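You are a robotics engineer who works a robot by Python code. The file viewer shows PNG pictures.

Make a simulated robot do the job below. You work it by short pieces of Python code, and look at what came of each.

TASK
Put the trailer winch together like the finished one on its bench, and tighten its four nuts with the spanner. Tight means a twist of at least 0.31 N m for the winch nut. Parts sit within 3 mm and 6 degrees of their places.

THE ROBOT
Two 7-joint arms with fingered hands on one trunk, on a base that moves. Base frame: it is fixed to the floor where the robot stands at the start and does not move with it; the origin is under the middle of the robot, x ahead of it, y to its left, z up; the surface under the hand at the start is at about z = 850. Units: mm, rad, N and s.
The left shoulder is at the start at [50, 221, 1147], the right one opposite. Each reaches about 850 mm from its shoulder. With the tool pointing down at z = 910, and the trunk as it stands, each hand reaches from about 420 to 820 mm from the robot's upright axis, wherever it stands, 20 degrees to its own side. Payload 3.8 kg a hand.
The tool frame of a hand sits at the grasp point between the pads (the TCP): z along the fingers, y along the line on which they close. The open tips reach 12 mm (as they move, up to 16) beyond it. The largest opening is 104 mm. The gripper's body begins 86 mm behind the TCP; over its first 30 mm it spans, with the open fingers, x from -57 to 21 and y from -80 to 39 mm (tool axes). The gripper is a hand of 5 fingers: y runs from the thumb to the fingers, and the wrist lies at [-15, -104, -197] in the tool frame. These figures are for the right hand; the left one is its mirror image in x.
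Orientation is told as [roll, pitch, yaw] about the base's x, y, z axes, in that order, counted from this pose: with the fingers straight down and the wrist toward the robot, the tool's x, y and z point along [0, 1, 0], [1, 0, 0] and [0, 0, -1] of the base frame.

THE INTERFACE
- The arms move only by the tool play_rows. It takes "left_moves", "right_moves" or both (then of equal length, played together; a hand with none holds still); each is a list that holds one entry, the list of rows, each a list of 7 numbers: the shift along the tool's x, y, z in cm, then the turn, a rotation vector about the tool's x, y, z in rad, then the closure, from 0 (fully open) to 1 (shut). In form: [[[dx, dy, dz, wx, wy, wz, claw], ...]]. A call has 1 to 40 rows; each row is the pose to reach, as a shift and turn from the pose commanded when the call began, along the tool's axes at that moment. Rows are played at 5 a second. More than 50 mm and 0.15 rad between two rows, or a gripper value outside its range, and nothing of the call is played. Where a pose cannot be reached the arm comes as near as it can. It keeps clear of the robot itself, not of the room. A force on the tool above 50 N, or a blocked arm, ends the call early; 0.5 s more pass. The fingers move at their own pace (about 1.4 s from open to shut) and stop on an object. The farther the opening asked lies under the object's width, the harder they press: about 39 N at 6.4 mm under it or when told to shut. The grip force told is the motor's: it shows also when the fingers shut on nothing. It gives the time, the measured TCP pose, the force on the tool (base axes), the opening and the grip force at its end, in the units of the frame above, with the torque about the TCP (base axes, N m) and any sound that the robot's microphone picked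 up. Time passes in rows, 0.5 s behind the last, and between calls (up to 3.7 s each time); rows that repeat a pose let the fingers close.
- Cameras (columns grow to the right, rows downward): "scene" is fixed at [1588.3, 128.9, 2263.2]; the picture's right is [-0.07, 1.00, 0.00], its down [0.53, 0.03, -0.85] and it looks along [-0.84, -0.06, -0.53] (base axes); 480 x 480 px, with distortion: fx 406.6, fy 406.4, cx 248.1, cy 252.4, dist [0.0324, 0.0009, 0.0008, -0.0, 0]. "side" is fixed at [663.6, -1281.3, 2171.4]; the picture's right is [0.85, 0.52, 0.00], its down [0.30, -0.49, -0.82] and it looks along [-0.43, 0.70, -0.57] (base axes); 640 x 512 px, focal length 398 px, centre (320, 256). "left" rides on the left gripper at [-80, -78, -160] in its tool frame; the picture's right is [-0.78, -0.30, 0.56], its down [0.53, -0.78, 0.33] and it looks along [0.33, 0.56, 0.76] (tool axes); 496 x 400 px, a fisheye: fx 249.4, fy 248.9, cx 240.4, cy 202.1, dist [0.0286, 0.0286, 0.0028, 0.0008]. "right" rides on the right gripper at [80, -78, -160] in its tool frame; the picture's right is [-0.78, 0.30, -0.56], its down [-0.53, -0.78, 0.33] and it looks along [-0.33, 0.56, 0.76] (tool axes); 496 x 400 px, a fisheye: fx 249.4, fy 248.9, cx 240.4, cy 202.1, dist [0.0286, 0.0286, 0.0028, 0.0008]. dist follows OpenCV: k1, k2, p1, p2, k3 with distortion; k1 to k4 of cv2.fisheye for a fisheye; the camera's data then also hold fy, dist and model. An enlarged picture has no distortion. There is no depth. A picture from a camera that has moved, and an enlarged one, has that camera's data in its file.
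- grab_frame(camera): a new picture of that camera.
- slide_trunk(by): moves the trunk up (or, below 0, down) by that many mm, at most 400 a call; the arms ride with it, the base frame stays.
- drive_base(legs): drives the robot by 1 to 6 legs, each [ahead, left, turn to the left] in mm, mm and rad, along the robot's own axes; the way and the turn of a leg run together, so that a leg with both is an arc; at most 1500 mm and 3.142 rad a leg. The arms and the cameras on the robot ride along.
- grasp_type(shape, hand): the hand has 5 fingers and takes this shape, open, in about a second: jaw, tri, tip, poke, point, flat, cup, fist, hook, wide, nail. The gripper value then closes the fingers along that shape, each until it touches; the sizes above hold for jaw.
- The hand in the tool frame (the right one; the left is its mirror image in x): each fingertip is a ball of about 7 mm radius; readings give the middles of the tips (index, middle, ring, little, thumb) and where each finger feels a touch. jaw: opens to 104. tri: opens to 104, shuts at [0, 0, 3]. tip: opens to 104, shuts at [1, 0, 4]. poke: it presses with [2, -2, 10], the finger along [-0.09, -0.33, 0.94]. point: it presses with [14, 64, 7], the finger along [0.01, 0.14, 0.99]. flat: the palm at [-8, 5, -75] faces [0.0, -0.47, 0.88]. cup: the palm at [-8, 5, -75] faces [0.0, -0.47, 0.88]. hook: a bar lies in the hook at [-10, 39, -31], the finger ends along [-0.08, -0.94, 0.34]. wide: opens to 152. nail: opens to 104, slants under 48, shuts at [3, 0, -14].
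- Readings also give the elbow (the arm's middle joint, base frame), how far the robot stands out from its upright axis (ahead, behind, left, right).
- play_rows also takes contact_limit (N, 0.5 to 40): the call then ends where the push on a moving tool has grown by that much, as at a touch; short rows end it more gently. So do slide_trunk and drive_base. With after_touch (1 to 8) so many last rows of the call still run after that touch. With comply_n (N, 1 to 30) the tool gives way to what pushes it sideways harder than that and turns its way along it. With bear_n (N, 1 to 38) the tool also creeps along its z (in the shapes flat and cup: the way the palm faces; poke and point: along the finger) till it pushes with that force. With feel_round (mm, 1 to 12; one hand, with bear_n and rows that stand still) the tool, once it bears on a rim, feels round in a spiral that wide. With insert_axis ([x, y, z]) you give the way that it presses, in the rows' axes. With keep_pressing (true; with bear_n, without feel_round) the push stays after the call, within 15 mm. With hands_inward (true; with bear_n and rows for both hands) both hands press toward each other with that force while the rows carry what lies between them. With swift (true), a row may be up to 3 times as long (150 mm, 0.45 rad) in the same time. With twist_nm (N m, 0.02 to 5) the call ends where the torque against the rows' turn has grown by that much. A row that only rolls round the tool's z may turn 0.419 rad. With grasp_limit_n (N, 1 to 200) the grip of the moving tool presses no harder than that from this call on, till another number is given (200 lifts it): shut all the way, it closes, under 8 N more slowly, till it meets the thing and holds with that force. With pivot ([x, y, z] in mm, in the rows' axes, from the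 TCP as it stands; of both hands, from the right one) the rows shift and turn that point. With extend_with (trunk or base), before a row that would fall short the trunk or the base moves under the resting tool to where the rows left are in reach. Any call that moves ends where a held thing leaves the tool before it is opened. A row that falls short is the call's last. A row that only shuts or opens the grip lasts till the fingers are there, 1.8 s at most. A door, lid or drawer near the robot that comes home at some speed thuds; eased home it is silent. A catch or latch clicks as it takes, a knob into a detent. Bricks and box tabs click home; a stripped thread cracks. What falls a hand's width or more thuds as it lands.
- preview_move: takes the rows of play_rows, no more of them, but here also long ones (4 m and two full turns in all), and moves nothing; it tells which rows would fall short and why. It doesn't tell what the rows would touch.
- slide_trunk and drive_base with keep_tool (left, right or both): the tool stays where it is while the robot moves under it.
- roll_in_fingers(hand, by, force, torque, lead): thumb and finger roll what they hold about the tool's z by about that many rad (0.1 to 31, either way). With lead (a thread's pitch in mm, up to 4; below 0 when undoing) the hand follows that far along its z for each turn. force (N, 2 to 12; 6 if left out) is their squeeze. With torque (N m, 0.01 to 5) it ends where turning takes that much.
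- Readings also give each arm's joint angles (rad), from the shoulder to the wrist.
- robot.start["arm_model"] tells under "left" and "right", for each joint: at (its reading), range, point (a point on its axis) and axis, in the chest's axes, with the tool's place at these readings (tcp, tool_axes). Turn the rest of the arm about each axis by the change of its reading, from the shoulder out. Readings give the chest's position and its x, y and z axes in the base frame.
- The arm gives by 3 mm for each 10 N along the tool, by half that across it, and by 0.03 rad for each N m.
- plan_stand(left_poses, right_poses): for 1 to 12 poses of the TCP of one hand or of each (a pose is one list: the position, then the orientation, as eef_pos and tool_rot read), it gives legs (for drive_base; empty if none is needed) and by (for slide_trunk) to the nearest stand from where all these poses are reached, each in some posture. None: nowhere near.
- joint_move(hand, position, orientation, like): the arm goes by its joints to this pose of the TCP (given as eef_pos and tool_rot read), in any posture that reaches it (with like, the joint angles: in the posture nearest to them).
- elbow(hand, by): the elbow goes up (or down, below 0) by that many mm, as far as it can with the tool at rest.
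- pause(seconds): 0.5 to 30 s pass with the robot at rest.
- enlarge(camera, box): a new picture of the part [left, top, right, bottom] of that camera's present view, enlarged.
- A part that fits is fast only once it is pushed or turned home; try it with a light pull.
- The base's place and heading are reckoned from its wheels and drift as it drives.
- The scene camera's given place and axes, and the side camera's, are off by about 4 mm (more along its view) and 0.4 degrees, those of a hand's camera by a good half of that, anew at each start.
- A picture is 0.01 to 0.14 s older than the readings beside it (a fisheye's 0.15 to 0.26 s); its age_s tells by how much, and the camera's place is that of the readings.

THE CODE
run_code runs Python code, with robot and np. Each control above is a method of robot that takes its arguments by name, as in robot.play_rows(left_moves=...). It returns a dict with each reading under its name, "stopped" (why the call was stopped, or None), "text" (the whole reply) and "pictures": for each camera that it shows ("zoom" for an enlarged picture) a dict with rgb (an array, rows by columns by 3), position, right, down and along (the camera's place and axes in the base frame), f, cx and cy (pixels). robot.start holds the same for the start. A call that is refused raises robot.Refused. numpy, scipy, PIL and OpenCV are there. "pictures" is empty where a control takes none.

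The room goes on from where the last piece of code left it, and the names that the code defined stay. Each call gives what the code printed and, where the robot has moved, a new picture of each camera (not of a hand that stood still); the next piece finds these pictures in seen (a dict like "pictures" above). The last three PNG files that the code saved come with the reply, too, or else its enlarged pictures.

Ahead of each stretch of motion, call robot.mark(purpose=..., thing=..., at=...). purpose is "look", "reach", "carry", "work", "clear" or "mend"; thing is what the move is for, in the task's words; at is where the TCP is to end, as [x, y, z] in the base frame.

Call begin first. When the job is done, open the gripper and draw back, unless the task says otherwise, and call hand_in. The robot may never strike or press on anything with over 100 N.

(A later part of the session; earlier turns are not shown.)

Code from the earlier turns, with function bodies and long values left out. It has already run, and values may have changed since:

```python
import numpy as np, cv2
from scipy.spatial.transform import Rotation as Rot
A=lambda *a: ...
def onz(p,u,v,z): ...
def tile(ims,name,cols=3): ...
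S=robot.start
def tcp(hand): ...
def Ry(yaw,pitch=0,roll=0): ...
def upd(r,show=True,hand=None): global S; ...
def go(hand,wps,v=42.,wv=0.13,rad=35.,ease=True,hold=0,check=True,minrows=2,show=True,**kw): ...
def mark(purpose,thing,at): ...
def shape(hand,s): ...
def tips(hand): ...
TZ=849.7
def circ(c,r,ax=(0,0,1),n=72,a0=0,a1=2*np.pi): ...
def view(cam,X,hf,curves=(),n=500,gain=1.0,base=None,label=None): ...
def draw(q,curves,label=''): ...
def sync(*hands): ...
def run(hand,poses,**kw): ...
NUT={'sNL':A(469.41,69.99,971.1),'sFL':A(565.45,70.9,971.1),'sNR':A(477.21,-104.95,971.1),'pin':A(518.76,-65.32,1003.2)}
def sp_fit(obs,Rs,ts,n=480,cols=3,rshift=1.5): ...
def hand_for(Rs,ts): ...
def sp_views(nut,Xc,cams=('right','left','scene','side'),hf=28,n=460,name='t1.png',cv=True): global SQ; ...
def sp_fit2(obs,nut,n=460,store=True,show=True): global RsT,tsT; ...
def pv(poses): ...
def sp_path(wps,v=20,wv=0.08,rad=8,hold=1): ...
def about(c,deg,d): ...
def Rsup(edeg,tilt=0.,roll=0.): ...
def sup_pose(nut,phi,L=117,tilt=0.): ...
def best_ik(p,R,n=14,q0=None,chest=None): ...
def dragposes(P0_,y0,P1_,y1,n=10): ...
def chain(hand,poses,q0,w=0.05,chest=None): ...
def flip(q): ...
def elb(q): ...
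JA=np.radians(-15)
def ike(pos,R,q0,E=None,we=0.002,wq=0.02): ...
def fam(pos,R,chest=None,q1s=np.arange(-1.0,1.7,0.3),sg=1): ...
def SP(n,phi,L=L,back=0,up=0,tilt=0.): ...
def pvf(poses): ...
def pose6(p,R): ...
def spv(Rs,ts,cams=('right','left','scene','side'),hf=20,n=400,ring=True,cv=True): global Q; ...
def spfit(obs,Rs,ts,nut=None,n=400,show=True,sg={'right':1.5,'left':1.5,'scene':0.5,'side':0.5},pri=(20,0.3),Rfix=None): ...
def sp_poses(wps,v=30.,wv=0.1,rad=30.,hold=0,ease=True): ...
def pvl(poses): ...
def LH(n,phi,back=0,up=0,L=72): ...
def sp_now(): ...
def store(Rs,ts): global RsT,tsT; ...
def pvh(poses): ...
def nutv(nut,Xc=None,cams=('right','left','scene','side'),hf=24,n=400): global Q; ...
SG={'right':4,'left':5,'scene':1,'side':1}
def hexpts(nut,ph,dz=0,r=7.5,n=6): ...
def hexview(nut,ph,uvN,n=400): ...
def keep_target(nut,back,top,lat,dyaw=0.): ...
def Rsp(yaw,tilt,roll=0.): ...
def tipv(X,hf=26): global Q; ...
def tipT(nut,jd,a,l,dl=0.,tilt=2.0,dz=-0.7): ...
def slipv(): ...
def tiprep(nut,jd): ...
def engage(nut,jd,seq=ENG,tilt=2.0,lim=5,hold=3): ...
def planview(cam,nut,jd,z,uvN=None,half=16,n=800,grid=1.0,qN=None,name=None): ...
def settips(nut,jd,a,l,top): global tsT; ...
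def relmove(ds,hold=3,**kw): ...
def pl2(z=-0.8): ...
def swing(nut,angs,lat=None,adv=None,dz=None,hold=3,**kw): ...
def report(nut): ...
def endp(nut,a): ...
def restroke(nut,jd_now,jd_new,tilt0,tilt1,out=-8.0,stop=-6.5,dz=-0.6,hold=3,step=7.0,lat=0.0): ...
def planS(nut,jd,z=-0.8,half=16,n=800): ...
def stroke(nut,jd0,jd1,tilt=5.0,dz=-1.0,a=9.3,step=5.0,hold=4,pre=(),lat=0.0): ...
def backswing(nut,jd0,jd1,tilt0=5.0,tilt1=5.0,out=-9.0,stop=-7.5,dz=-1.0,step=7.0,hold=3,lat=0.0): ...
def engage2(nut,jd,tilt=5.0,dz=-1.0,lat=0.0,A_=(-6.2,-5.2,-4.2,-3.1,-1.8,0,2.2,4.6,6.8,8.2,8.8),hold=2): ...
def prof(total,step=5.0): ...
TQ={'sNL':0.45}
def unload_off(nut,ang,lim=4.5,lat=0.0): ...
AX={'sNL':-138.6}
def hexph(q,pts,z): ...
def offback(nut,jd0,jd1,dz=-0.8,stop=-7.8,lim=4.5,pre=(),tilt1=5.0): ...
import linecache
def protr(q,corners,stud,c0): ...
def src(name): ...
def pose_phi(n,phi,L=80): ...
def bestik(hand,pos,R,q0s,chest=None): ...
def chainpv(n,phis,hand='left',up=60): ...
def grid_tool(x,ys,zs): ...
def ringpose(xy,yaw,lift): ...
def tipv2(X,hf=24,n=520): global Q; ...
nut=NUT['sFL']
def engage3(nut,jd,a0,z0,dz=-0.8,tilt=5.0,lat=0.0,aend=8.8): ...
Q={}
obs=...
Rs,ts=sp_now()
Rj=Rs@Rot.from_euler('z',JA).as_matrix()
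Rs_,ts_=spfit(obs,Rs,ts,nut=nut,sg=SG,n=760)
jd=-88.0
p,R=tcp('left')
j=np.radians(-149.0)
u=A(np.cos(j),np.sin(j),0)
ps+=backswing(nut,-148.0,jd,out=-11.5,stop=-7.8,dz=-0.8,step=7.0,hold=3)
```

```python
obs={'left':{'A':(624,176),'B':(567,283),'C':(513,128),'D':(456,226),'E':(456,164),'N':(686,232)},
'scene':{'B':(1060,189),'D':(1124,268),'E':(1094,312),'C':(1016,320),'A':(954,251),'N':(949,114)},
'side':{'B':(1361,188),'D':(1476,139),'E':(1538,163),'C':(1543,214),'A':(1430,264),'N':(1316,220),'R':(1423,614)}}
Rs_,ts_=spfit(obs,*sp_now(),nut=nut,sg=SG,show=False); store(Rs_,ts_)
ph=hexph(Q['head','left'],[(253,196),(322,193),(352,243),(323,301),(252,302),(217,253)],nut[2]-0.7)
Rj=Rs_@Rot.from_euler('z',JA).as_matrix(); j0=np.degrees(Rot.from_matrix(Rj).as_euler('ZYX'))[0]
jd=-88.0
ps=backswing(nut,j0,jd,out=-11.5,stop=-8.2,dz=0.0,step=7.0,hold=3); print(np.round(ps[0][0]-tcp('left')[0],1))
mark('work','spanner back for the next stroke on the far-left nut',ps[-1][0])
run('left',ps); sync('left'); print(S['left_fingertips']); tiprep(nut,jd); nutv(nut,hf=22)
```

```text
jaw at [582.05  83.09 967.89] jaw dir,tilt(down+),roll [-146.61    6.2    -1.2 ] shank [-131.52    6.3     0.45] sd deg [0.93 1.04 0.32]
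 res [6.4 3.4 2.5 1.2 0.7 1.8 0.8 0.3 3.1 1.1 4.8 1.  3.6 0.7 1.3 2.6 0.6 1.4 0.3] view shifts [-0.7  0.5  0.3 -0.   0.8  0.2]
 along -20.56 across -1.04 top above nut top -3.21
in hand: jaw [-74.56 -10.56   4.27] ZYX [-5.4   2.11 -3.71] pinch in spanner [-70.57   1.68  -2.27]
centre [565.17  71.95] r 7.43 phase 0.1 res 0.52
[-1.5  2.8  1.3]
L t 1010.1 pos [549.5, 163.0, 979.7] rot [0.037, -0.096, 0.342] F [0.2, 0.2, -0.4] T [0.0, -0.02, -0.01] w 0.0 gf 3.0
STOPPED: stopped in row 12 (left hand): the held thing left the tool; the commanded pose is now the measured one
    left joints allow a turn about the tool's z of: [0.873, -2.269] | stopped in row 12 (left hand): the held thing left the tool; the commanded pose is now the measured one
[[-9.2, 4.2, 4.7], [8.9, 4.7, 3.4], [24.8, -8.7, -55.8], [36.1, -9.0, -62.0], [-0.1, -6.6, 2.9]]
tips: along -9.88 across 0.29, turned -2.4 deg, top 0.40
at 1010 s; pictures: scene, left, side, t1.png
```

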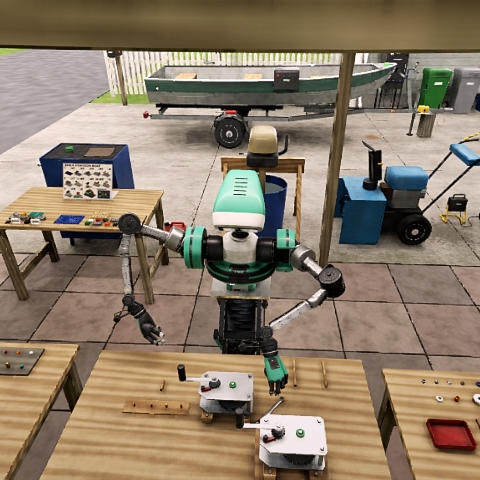

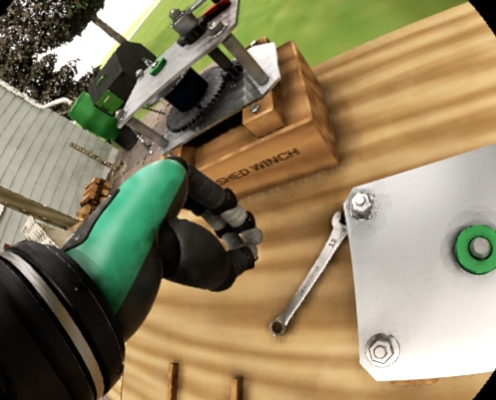

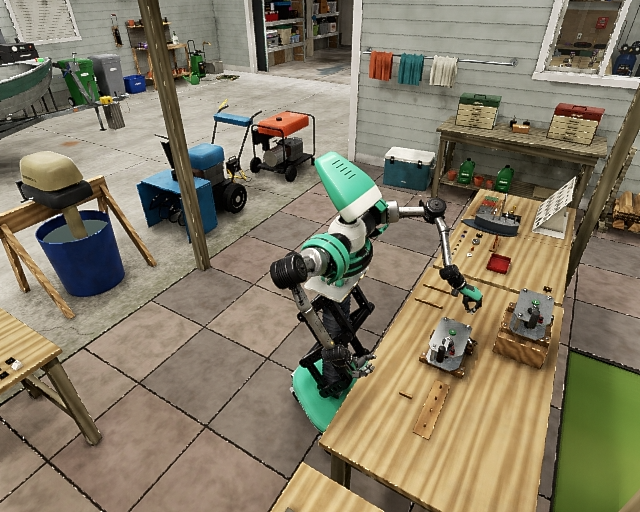

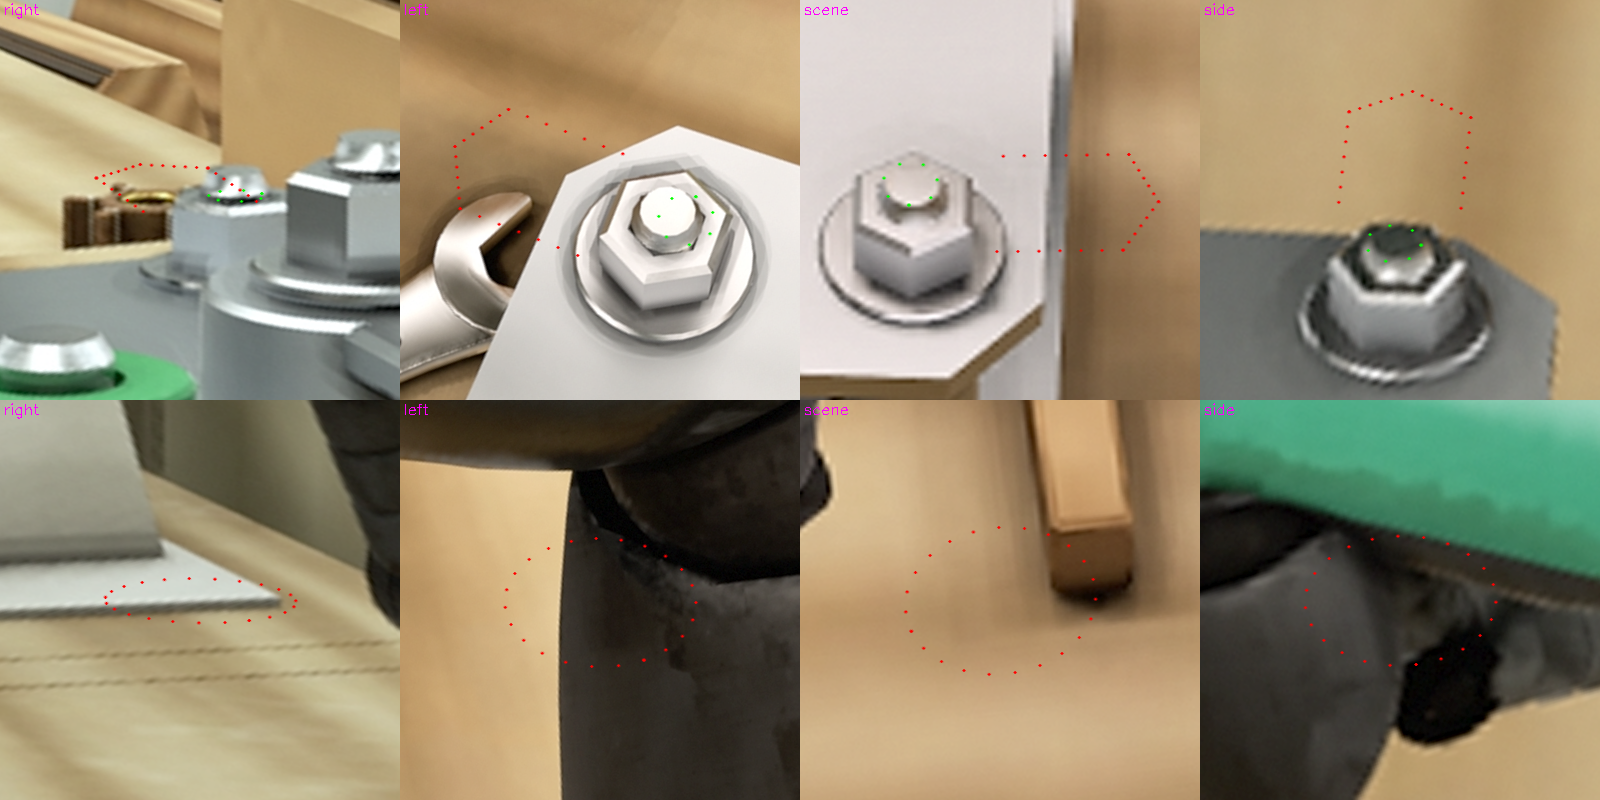

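```python
print(S['left_joint angles'],S['left_elbow'])
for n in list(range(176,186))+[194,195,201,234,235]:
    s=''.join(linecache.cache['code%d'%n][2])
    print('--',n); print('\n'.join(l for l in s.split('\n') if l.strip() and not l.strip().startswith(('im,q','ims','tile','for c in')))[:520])
```

```text
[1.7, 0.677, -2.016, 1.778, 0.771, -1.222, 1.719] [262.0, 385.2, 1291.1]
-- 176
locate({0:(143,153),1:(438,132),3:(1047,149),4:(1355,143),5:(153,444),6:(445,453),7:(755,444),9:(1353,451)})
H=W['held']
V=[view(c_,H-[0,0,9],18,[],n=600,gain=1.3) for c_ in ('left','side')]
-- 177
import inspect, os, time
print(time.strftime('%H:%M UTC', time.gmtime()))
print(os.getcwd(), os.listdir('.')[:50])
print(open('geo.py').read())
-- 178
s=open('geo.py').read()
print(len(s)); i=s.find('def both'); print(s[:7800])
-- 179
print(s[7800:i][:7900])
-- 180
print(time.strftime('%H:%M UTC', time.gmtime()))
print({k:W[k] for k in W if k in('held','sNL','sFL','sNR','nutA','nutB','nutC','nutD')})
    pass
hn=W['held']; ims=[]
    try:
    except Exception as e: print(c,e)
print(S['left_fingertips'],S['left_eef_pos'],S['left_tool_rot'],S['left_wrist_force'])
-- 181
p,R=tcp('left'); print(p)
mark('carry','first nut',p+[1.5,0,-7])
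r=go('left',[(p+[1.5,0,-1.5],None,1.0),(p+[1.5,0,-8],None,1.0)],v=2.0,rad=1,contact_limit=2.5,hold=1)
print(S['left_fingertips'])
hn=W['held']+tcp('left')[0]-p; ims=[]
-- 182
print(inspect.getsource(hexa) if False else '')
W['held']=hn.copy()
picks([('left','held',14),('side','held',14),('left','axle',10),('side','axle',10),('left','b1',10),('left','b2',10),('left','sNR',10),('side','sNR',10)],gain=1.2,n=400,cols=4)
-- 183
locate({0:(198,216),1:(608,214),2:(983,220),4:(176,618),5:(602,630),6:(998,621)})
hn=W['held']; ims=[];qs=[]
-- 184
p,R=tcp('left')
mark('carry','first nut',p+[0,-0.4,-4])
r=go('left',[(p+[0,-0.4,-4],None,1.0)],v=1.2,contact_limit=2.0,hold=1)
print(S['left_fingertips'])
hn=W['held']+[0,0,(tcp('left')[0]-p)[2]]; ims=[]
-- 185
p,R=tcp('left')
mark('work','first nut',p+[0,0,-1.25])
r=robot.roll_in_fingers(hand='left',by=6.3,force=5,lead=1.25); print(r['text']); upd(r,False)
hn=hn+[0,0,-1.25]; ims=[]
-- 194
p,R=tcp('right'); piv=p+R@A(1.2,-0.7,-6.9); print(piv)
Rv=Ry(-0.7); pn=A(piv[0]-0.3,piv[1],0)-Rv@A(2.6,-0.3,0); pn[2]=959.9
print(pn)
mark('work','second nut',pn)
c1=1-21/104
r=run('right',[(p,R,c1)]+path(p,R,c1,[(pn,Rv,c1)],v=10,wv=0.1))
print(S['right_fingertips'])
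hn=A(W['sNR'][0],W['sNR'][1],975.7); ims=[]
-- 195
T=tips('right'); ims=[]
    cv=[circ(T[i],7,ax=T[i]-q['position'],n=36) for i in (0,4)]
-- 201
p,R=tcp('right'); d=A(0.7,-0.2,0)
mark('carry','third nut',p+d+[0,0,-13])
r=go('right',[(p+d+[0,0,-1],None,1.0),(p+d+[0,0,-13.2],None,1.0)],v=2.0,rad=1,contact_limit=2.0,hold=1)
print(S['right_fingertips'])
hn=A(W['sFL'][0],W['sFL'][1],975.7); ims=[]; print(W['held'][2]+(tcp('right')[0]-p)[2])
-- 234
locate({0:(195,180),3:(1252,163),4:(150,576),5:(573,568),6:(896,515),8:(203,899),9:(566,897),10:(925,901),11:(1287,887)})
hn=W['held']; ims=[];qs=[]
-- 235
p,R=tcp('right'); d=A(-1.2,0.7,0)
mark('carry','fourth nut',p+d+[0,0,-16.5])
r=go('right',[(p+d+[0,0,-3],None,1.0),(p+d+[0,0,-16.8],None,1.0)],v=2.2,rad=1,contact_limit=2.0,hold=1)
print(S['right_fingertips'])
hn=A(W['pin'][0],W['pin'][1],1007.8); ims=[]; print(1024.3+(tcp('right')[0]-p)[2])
at 1010 s; pictures: none, as the robot has not moved
```

```python
ims=[]
for k in ['sNL','sFL','sNR','pin']:
    im,q=view('right',NUT[k]-[0,0,2],12,[],n=480,gain=1.3); ims.append(im); Q['r',k]=q
tile(ims,'t2.png',4)
ims=[]
for k in ['sNL','sFL']:
    im,q=view('left',NUT[k]-[0,0,2],13,[],n=780,gain=1.1); ims.append(im); Q['n',k]=q
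tile(ims,'t1.png',2)
ims=[]
for c in ['left','scene','side']:
    im,q=view(c,A(570,160,852),110,[],n=600,gain=1.2); ims.append(im); Q['w',c]=q
tile(ims,'t3.png',3)
```

```text
at 1010 s; pictures: t2.png, t1.png, t3.png
```

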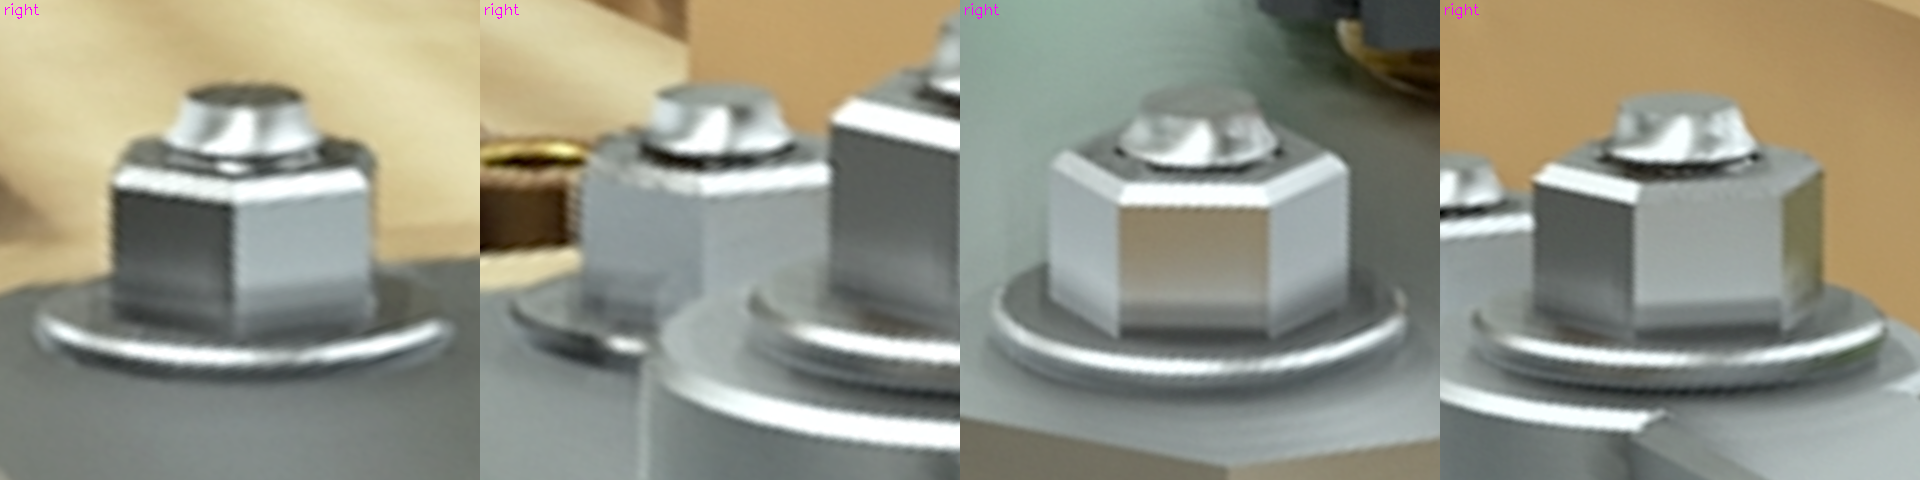

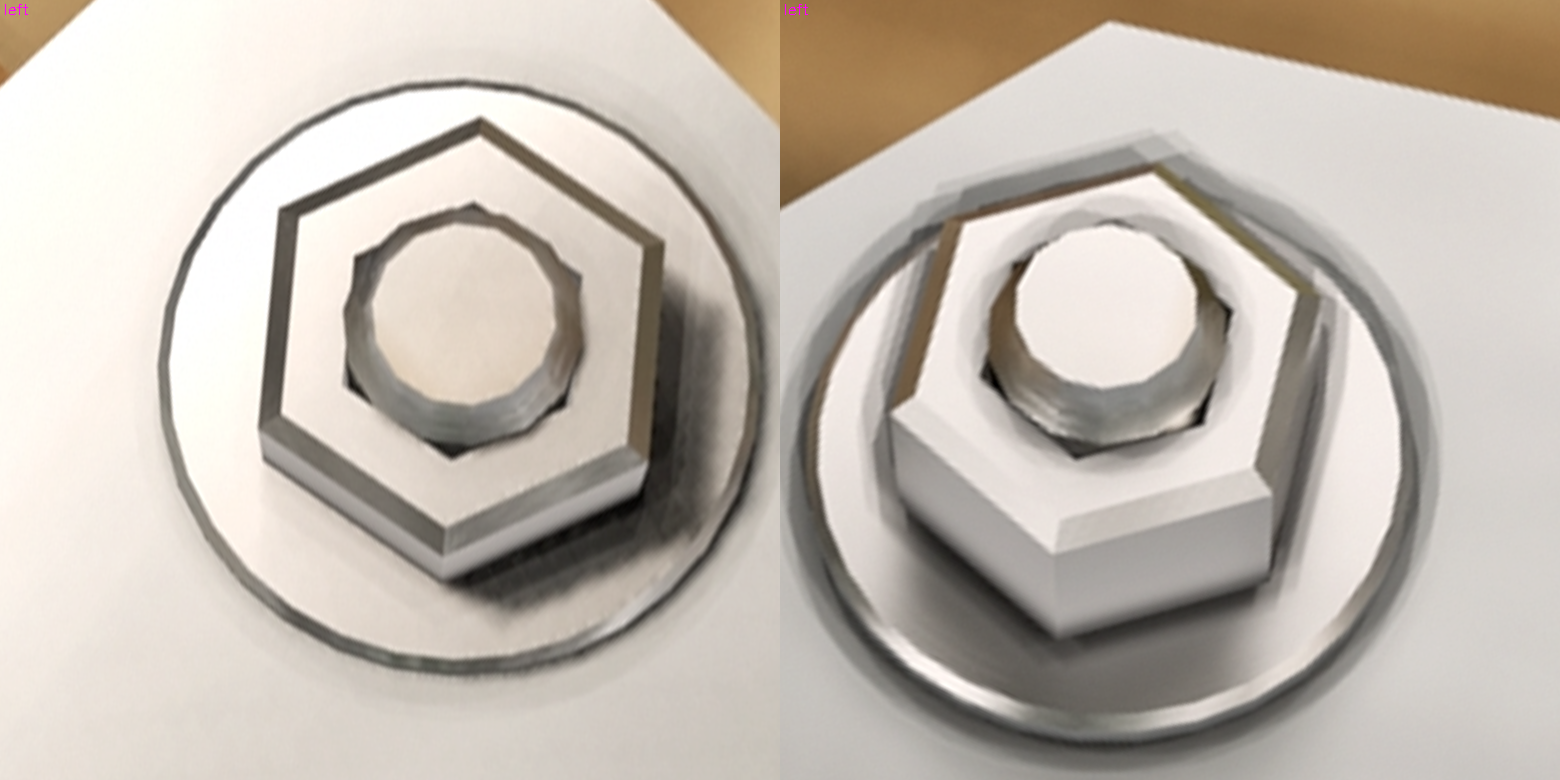

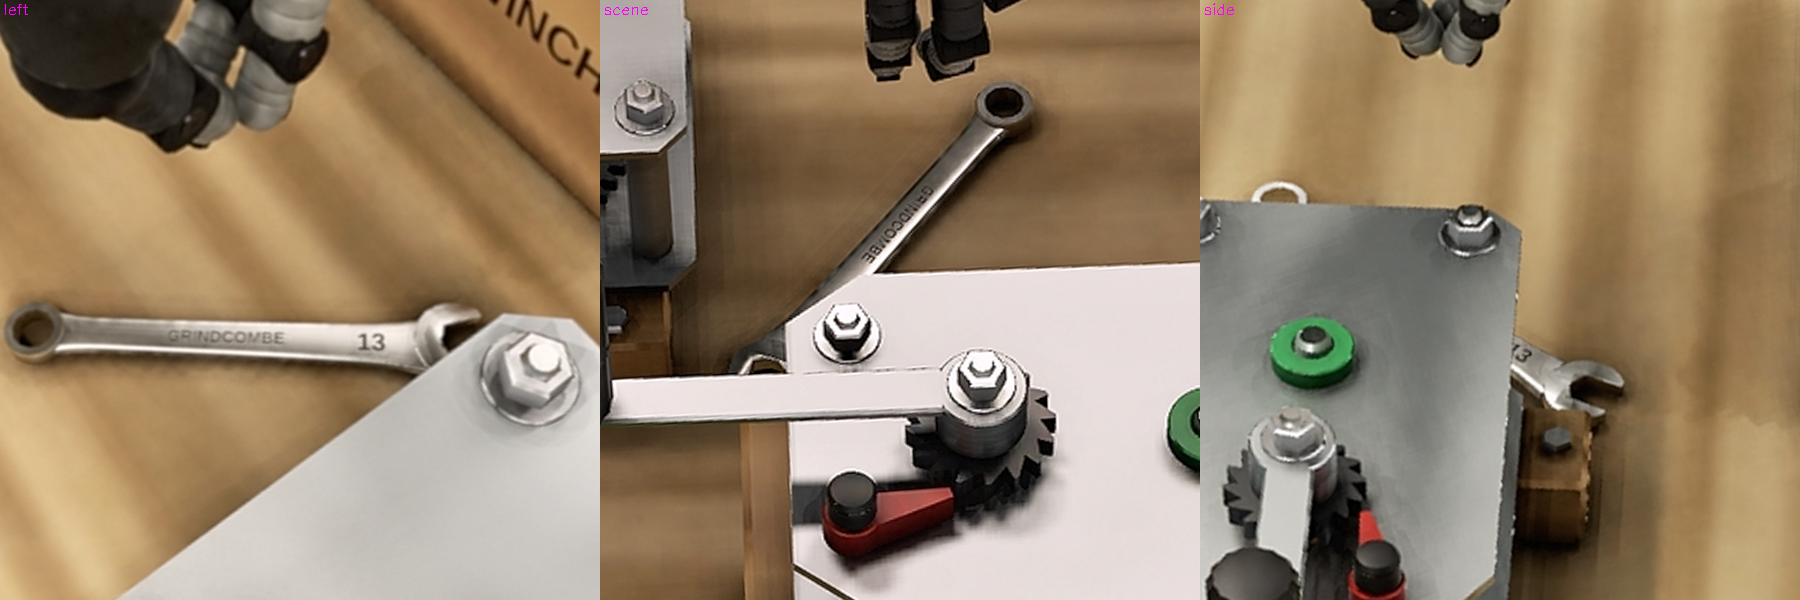

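```python
protr(Q['r','sNL'],[(113,186),(235,201),(368,190)],(244,96),NUT['sNL'])
protr(Q['r','sFL'],[(103,183),(223,194)],(235,96),NUT['sFL'])
protr(Q['r','sNR'],[(91,163),(161,205),(310,207),(389,169)],(241,101),NUT['sNR'])
protr(Q['r','pin'],[(94,181),(195,199),(342,195),(383,173)],(241,105),NUT['pin'])
protr(Q['n','sFL'],[(110,413),(276,554),(491,491),(536,293),(379,164),(167,218)],(326,305),NUT['sFL'])
protr(Q['n','sNL'],[(260,429),(444,555),(646,460),(664,241),(482,117),(280,209)],(464,313),NUT['sNL'])
print('ring',onz(Q['w','left'],35,329,TZ+8),onz(Q['w','scene'],404,104,TZ+8),'jaw',onz(Q['w','side'],393,388,TZ+5.5))
print(TQ,AX)
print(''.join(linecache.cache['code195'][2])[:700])
```

```text
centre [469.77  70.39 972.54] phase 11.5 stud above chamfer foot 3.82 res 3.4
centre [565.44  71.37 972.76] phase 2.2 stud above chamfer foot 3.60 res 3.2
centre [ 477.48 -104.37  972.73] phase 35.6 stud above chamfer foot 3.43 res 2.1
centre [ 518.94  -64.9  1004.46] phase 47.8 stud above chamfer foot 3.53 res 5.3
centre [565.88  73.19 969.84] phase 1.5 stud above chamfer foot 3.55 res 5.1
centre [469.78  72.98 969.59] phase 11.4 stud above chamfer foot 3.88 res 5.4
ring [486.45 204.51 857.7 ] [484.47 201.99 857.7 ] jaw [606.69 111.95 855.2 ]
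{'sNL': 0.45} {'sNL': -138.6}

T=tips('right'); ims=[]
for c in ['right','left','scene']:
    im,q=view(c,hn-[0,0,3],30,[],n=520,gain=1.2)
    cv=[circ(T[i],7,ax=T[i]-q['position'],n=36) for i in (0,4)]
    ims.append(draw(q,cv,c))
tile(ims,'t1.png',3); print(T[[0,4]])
at 1010 s; pictures: none, as the robot has not moved
```

```python
nut=NUT['sFL']; Rh=Ry(np.radians(1.7))
def tip_pose(nut,R,h): return nut+[0,0,h]-R@A(-0.6,-0.3,3.4)
mark('reach','far-left nut (run it down snug by finger)',tip_pose(nut,Rh,0))
shape('left','tip')
p,R=tcp('left')
go('left',[(A(558,120,996),Ry(np.radians(10)),0.5),(tip_pose(nut,Rh,20),Rh,0.74),(tip_pose(nut,Rh,9),Rh,0.76)],v=14,rad=(25,9),hold=3)
def ftv(nut,hf=26,cams=('right','left','scene','side'),n=450):
    global Q; sync('left'); T=tips('left'); ims=[]; Q={}
    for c in cams:
        im,q=view(c,nut+[0,0,1],hf,[],n=n,gain=1.3); Q[c]=q
        cv=[np.vstack([circ(T[i],7.2,ax=T[i]-q['position'],n=24) for i in (0,4)]),circ(nut+[0,0,2.6],3,n=10)]
        ims.append(draw(q,cv,c))
    tile(ims,'t1.png',len(cams)); print('tips rel nut',(T[[0,4]]-nut).round(1),'mid',((T[0]+T[4])/2-nut).round(1),[S['left_fingertips'][k] for k in (0,4)])
ftv(nut)
```

```text
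left tip [[-1.5, 52.7, 3.3], [8.9, -4.5, -46.0], [25.1, -6.4, -54.9], [36.1, -9.0, -62.0], [0.2, -57.8, 2.4]] 94.6
L t 1014.0 pos [565.6, 71.7, 983.8] rot [0.002, 0.002, 0.036] F [0.7, -0.7, -0.2] T [-0.01, 0.0, 0.01] w 25.5 gf 0.0
    left_mean force: [0.19, -0.08, 0.25] | right_mean force: [-0.09, -0.2, -0.12] | left joints allow a turn about the tool's z of: [2.094, -1.745]
tips rel nut [[ 20.    1.4   8.6]
 [-18.7   0.1   9.2]] mid [0.7 0.8 8.9] [[-0.2, 19.0, 3.9], [-0.1, -19.7, 3.4]]
at 1014 s; pictures: scene, left, side, t1.png
```

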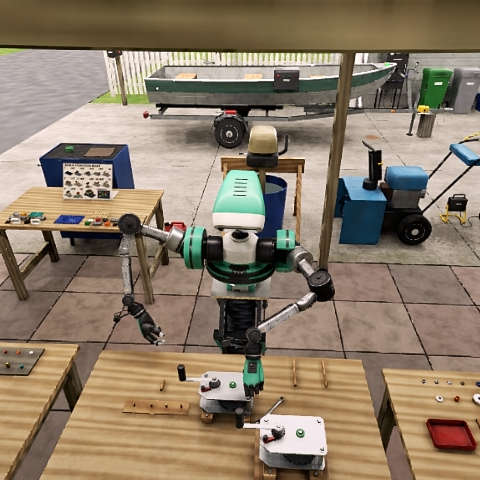

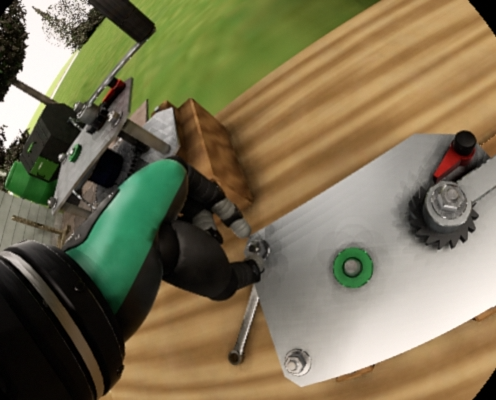

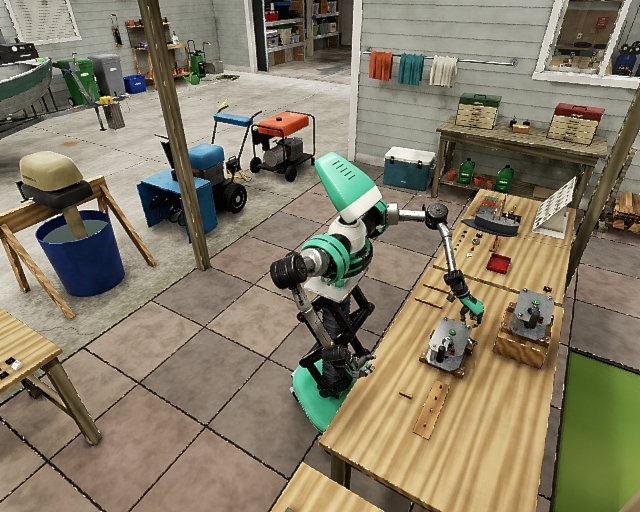

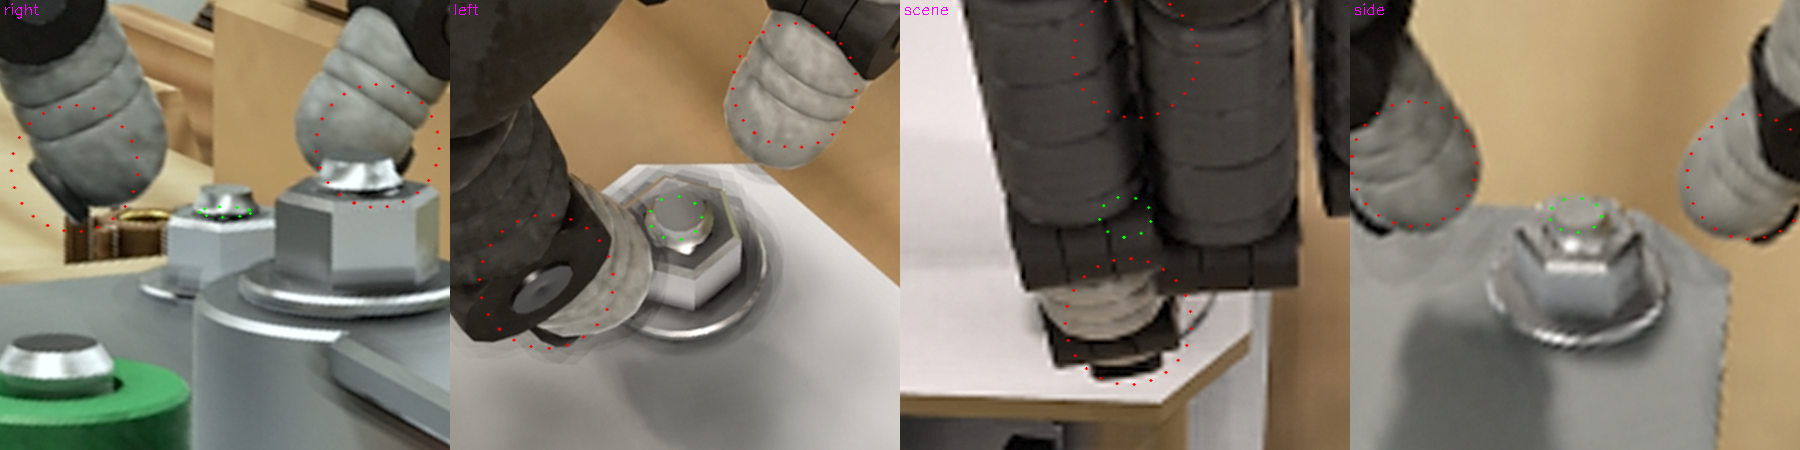

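```python
p,R=tcp('left'); P=p+[0,1.0,0]
mark('reach','far-left nut (run it down snug by finger)',P+[0,0,-10.5])
ps=[(P+[0,0,-z],R,c) for z,c in ((2.5,0.78),(5,0.8),(7,0.81),(8.5,0.81),(9.6,0.81),(10.6,0.81),(11.6,0.81),(12.4,0.81))]
run('left',ps,contact_limit=2.0)
mark('work','far-left nut (run it down snug by finger)',tcp('left')[0])
r=robot.roll_in_fingers(hand='left',by=0.75,force=10); upd(r,True,'left'); print([l for l in r['text'].split('\n') if 'roll' in l or 'slip' in l or 'stop' in l])
ftv(nut,hf=18)
```

```text
L t 1016.1 pos [565.5, 72.1, 972.5] rot [0.002, 0.003, 0.036] F [0.3, 0.4, 0.1] T [-0.01, 0.02, -0.05] w 21.4 gf 0.0
STOPPED: stopped in row 8 (left hand): the force on the tool changed by as much as was asked; the commanded pose now lies on the row's line, as far along as the tool got
    left_touch: [-, -, -, -, [-3.9, -21.4, 11.6]] | left joints allow a turn about the tool's z of: [2.094, -1.745] | stopped in row 8 (left hand): the force on the tool changed by as much as was asked; the commanded pose now lies on the row's line, as far along as the tool got
L t 1025.3 pos [565.5, 72.1, 973.4] rot [0.001, 0.001, 0.04] F [-0.4, 0.4, 0.4] T [-0.01, 0.01, 0.0] w 18.0 gf 0.1
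    left_mean force: [-0.08, 0.35, 1.06] | right_mean force: [-0.01, 0.19, -0.13] | fingers rolled: 0.82 | strokes: 3
['fingers rolled: 0.82']
tips rel nut [[ 15.6   0.2  -0.7]
 [-13.2   1.4   0.8]] mid [1.2 0.8 0.1] [[-2.4, 14.5, 2.9], [-0.1, -14.2, 1.5]]
at 1025 s; pictures: scene, left, side, t1.png
```

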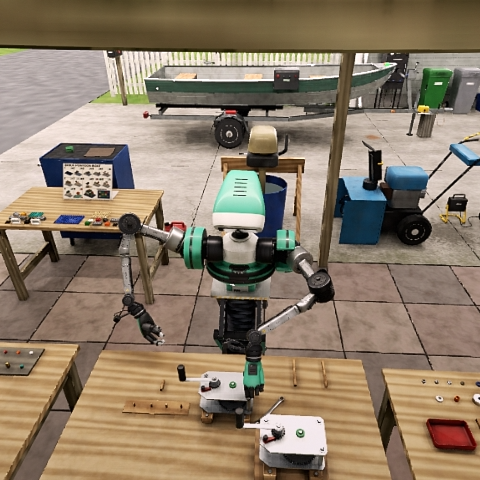

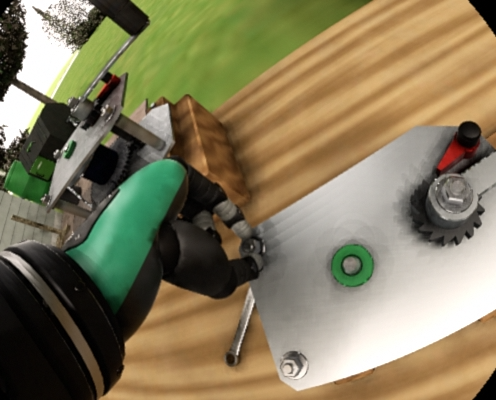

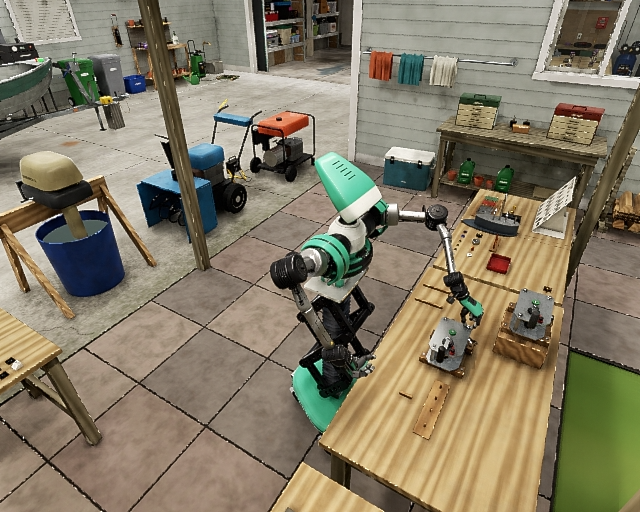

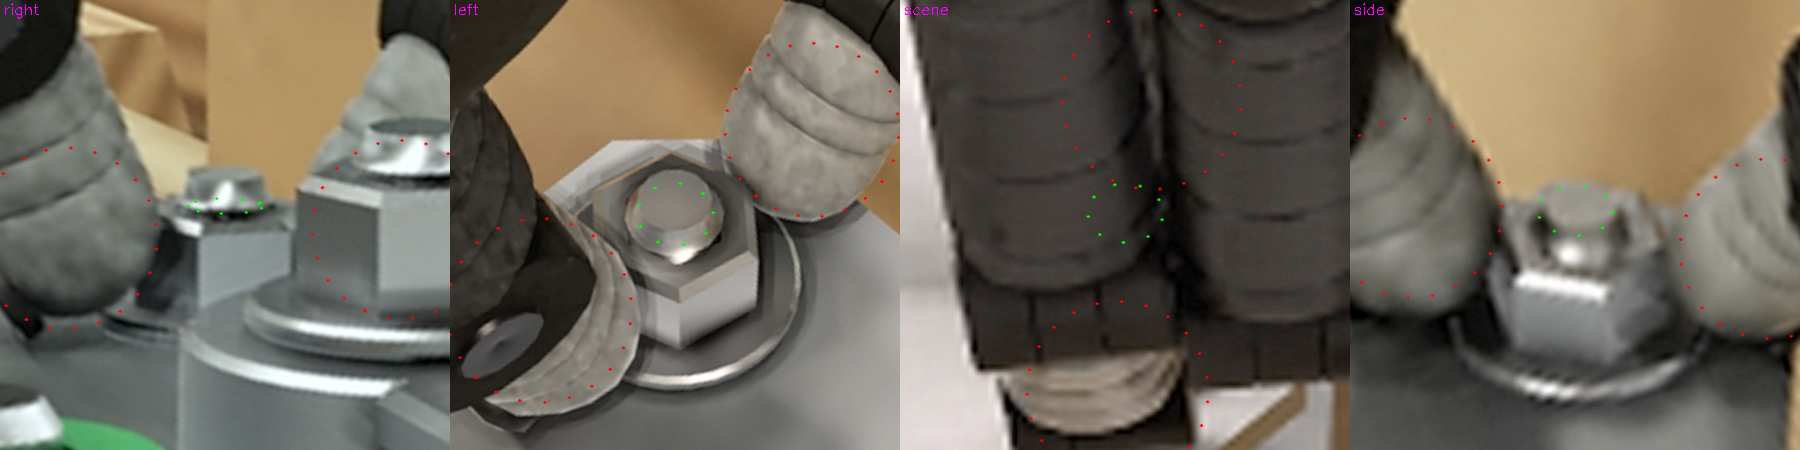

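```python
ph=hexph(Q['left'],[(229,149),(304,199),(307,266),(231,303),(144,191)],nut[2]-0.7)
ph2=hexph(Q['side'],[(166,283),(253,294),(306,240),(145,218)],nut[2]-0.7)
```

```text
centre [566.13  71.41] r 7.39 phase 47.0 res 0.63
centre [563.97  69.93] r 6.31 phase 11.1 res 1.81
at 1025 s; pictures: none, as the robot has not moved
```

```python
def wrist_turn(nut,deg,tw=0.16,gl=16,step=5.0):
    p,R=tcp('left')
    run('left',[(p+[0,0,-0.4],R,1.0)]*2,grasp_limit_n=gl)
    p,R=tcp('left'); T=tips('left'); c=(T[0]+T[4])/2; print('pinch',[S['left_fingertips'][k] for k in (0,4)],'mid rel nut',(c-nut).round(1))
    ps=[]
    for a in prof(-deg,step):
        D=Rot.from_euler('z',np.radians(a)).as_matrix(); ps.append((c+D@(p-c),D@R,1.0))
    run('left',ps+[ps[-1]],twist_nm=tw)
    print('turned',np.degrees(Rot.from_matrix(tcp('left')[1]@R.T).as_rotvec()[2]).round(1),'torque',S['left_wrist_torque'],[S['left_fingertips'][k] for k in (0,4)])
mark('work','far-left nut (run it down snug by hand)',tcp('left')[0])
wrist_turn(nut,42); ftv(nut,hf=18)
```

```text
L t 1026.4 pos [567.2, 71.9, 980.4] rot [0.0, -0.006, 0.037] F [4.9, 0.4, 10.4] T [-0.02, -0.14, -0.01] w 2.5 gf 16.1
    left_touch: [[-0.3, 5.6, 9.9], -, -, -, [0.1, -7.9, 10.1]] | left joints allow a turn about the tool's z of: [2.094, -1.745]
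pinch [[-1.7, 5.0, 3.1], [1.6, -5.2, 1.8]] mid rel nut [1.7 0.9 6.8]
L t 1029.7 pos [569.4, 72.7, 980.6] rot [-0.001, -0.012, -0.695] F [4.3, 1.6, 11.1] T [-0.03, -0.08, 0.13] w 1.2 gf 16.2
    left_touch: [[-3.4, 5.7, 9.8], -, -, -, [-1.3, -8.3, 10.5]] | left joints allow a turn about the tool's z of: [1.222, -2.443]
turned -41.9 torque [-0.03, -0.08, 0.13] [[-1.6, 4.1, 3.0], [-1.8, -5.8, 2.3]]
tips rel nut [[ 6.2 -1.6  5.9]
 [-1.5  4.6  6.5]] mid [2.4 1.5 6.2] [[-1.6, 4.1, 3.0], [-1.8, -5.8, 2.3]]
at 1030 s; pictures: scene, left, side, t1.png
```

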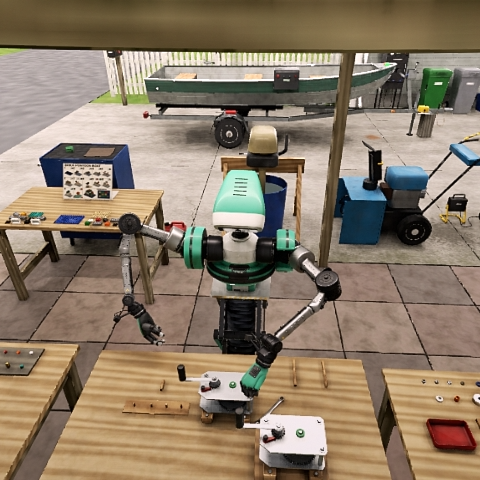

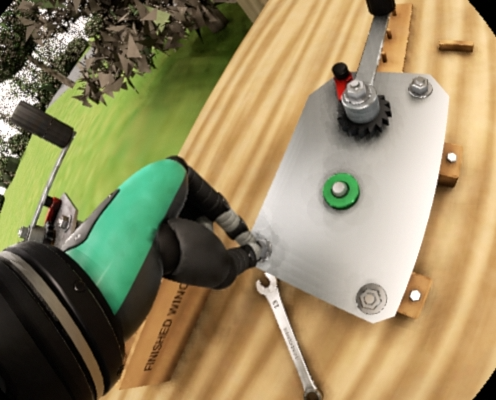

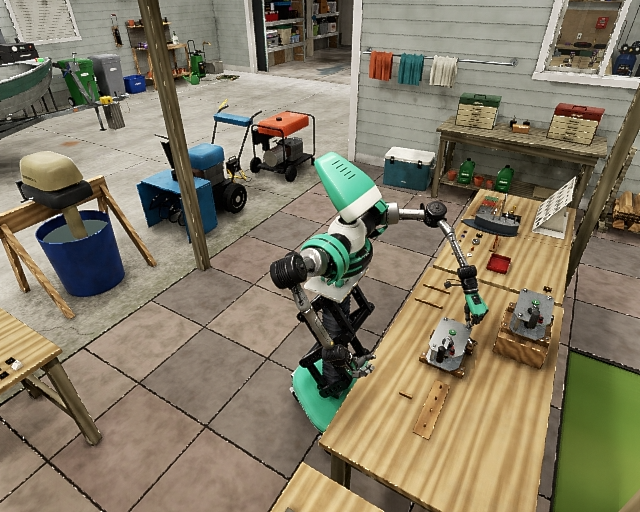

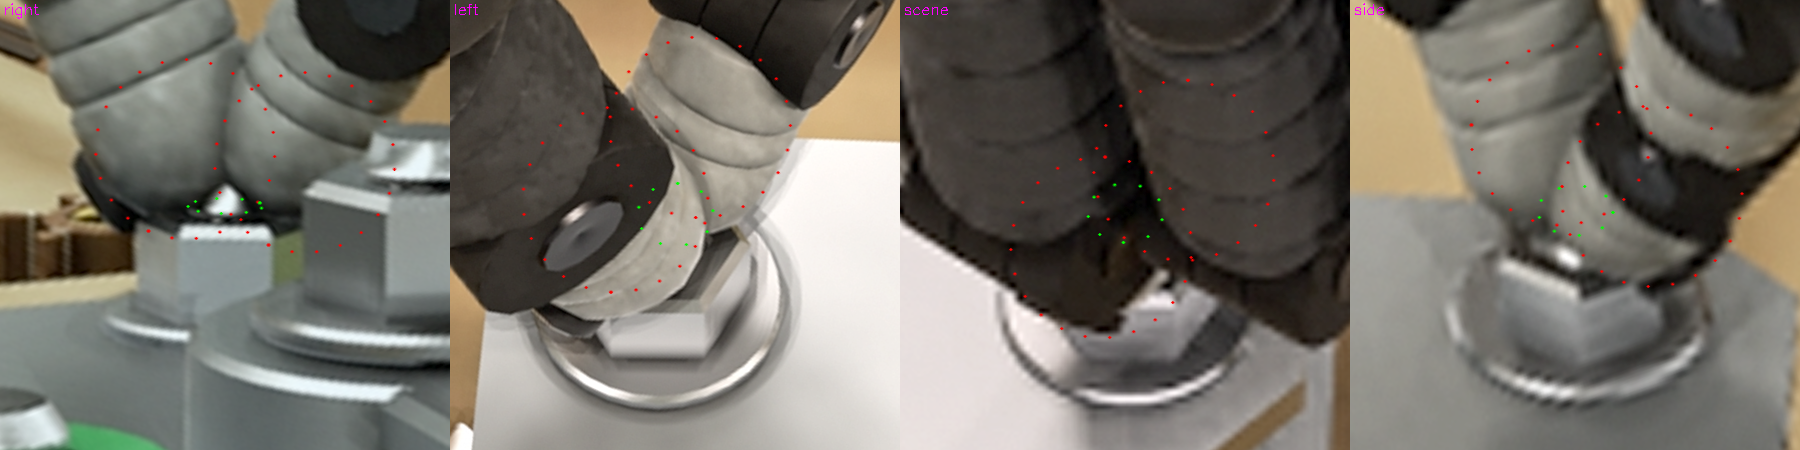

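```python
protr(Q['right'],[(135,237),(176,238),(272,238)],(225,178),nut)
n2=NUT['sNR']; p,R=tcp('left')
for y0,y1 in ((-84,-150),(-70,-140),(-24,-90)):
    ps=[(p+[0,0,50],R,0.8),(tip_pose(n2,Ry(np.radians(y0)),70),Ry(np.radians(y0)),0.8),(tip_pose(n2,Ry(np.radians(y0)),0),Ry(np.radians(y0)),0.8)]
    ps+=[(tip_pose(n2,Ry(np.radians(y)),0),Ry(np.radians(y)),0.8) for y in np.linspace(y0,y1,7)[1:]]
    print(y0,y1,pvh(ps))
q=A(S['left_joint angles'])
for y in range(-60,-160,-15):
    Rr=Ry(np.radians(y)); q,ep,er,m=bestik('left',tip_pose(n2,Rr,0),Rr,[q]); print(y,q.round(2),round(ep,1),m.min().round(2))
```

```text
centre [565.57  71.04 971.02] phase 34.1 stud above chamfer foot 4.88 res 16.4
-84 -150 left hand would fall short: row 9 (row 9: the arm is stretched; short by 2.0 mm and 0.122 rad; the last pose is in reach with the trunk moved by -50.0 mm; with extend_with the robot looks for a place from which the rows are in reach)
-70 -140 every row is in reach
-24 -90 every row is in reach
-60 [ 1.24  0.32 -1.44  1.53  1.13 -0.93  0.17] 0.0 0.72
-75 [ 1.24  0.29 -1.4   1.42  1.38 -0.95 -0.27] 0.0 0.7
-90 [ 1.2   0.23 -1.31  1.27  1.54 -1.08 -0.67] 0.0 0.63
-105 [ 1.24  0.14 -1.32  1.09  1.71 -1.2  -1.03] 0.0 0.54
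-120 [ 1.31  0.02 -1.38  0.87  1.86 -1.35 -1.36] 0.0 0.42
-135 [ 1.37 -0.16 -1.46  0.55  1.97 -1.53 -1.71] 0.1 0.24
-150 [ 1.4  -0.36 -1.49  0.22  1.95 -1.69 -2.05] 5.7 0.05
at 1030 s; pictures: scene, side
```

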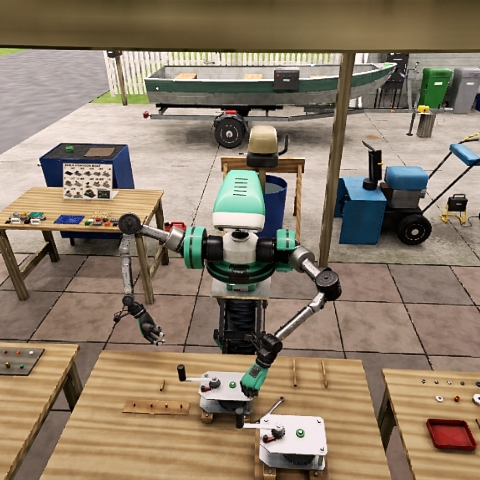

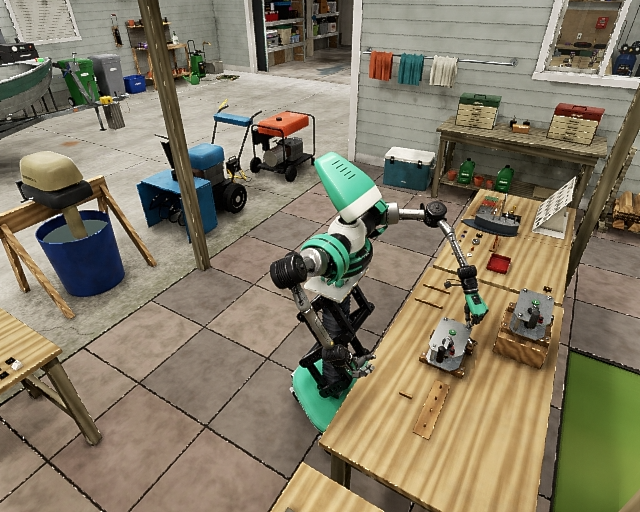

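```python
nut=NUT['sNR']; Rh=Ry(np.radians(-77)); p,R=tcp('left')
mark('reach','near-right nut (run it down snug by hand)',tip_pose(nut,Rh,0))
go('left',[(p+[0,0,32],R,0.86),(A(490,-5,1035),Ry(np.radians(-62)),0.8),(tip_pose(nut,Rh,52)+[-6,0,0],Rh,0.78),(tip_pose(nut,Rh,9),Rh,0.78)],v=24,rad=(14,50,26),hold=3)
ftv(nut)
ims=[]
for c in ('right','side','scene'):
    im,q=view(c,NUT['sFL']-[0,0,2],12,[],n=480,gain=1.3); ims.append(im); Q['f',c]=q
tile(ims,'t2.png',3)
```

```text
L t 1033.2 pos [472.9, -105.3, 977.4] rot [-0.006, 0.01, -1.349] F [-0.9, -0.2, 0.4] T [0.02, 0.02, 0.02] w 23.5 gf 0.0
    left_mean force: [0.27, 0.01, 0.12] | right_mean force: [-0.21, 0.0, -0.12] | left joints allow a turn about the tool's z of: [1.047, -2.618]
tips rel nut [[ -0.1 -17.8   1.8]
 [ -8.   18.    2.5]] mid [-4.   0.1  2.2] [[0.1, 17.6, 3.7], [0.3, -19.1, 3.4]]
at 1033 s; pictures: scene, left, side, t1.png, t2.png
```

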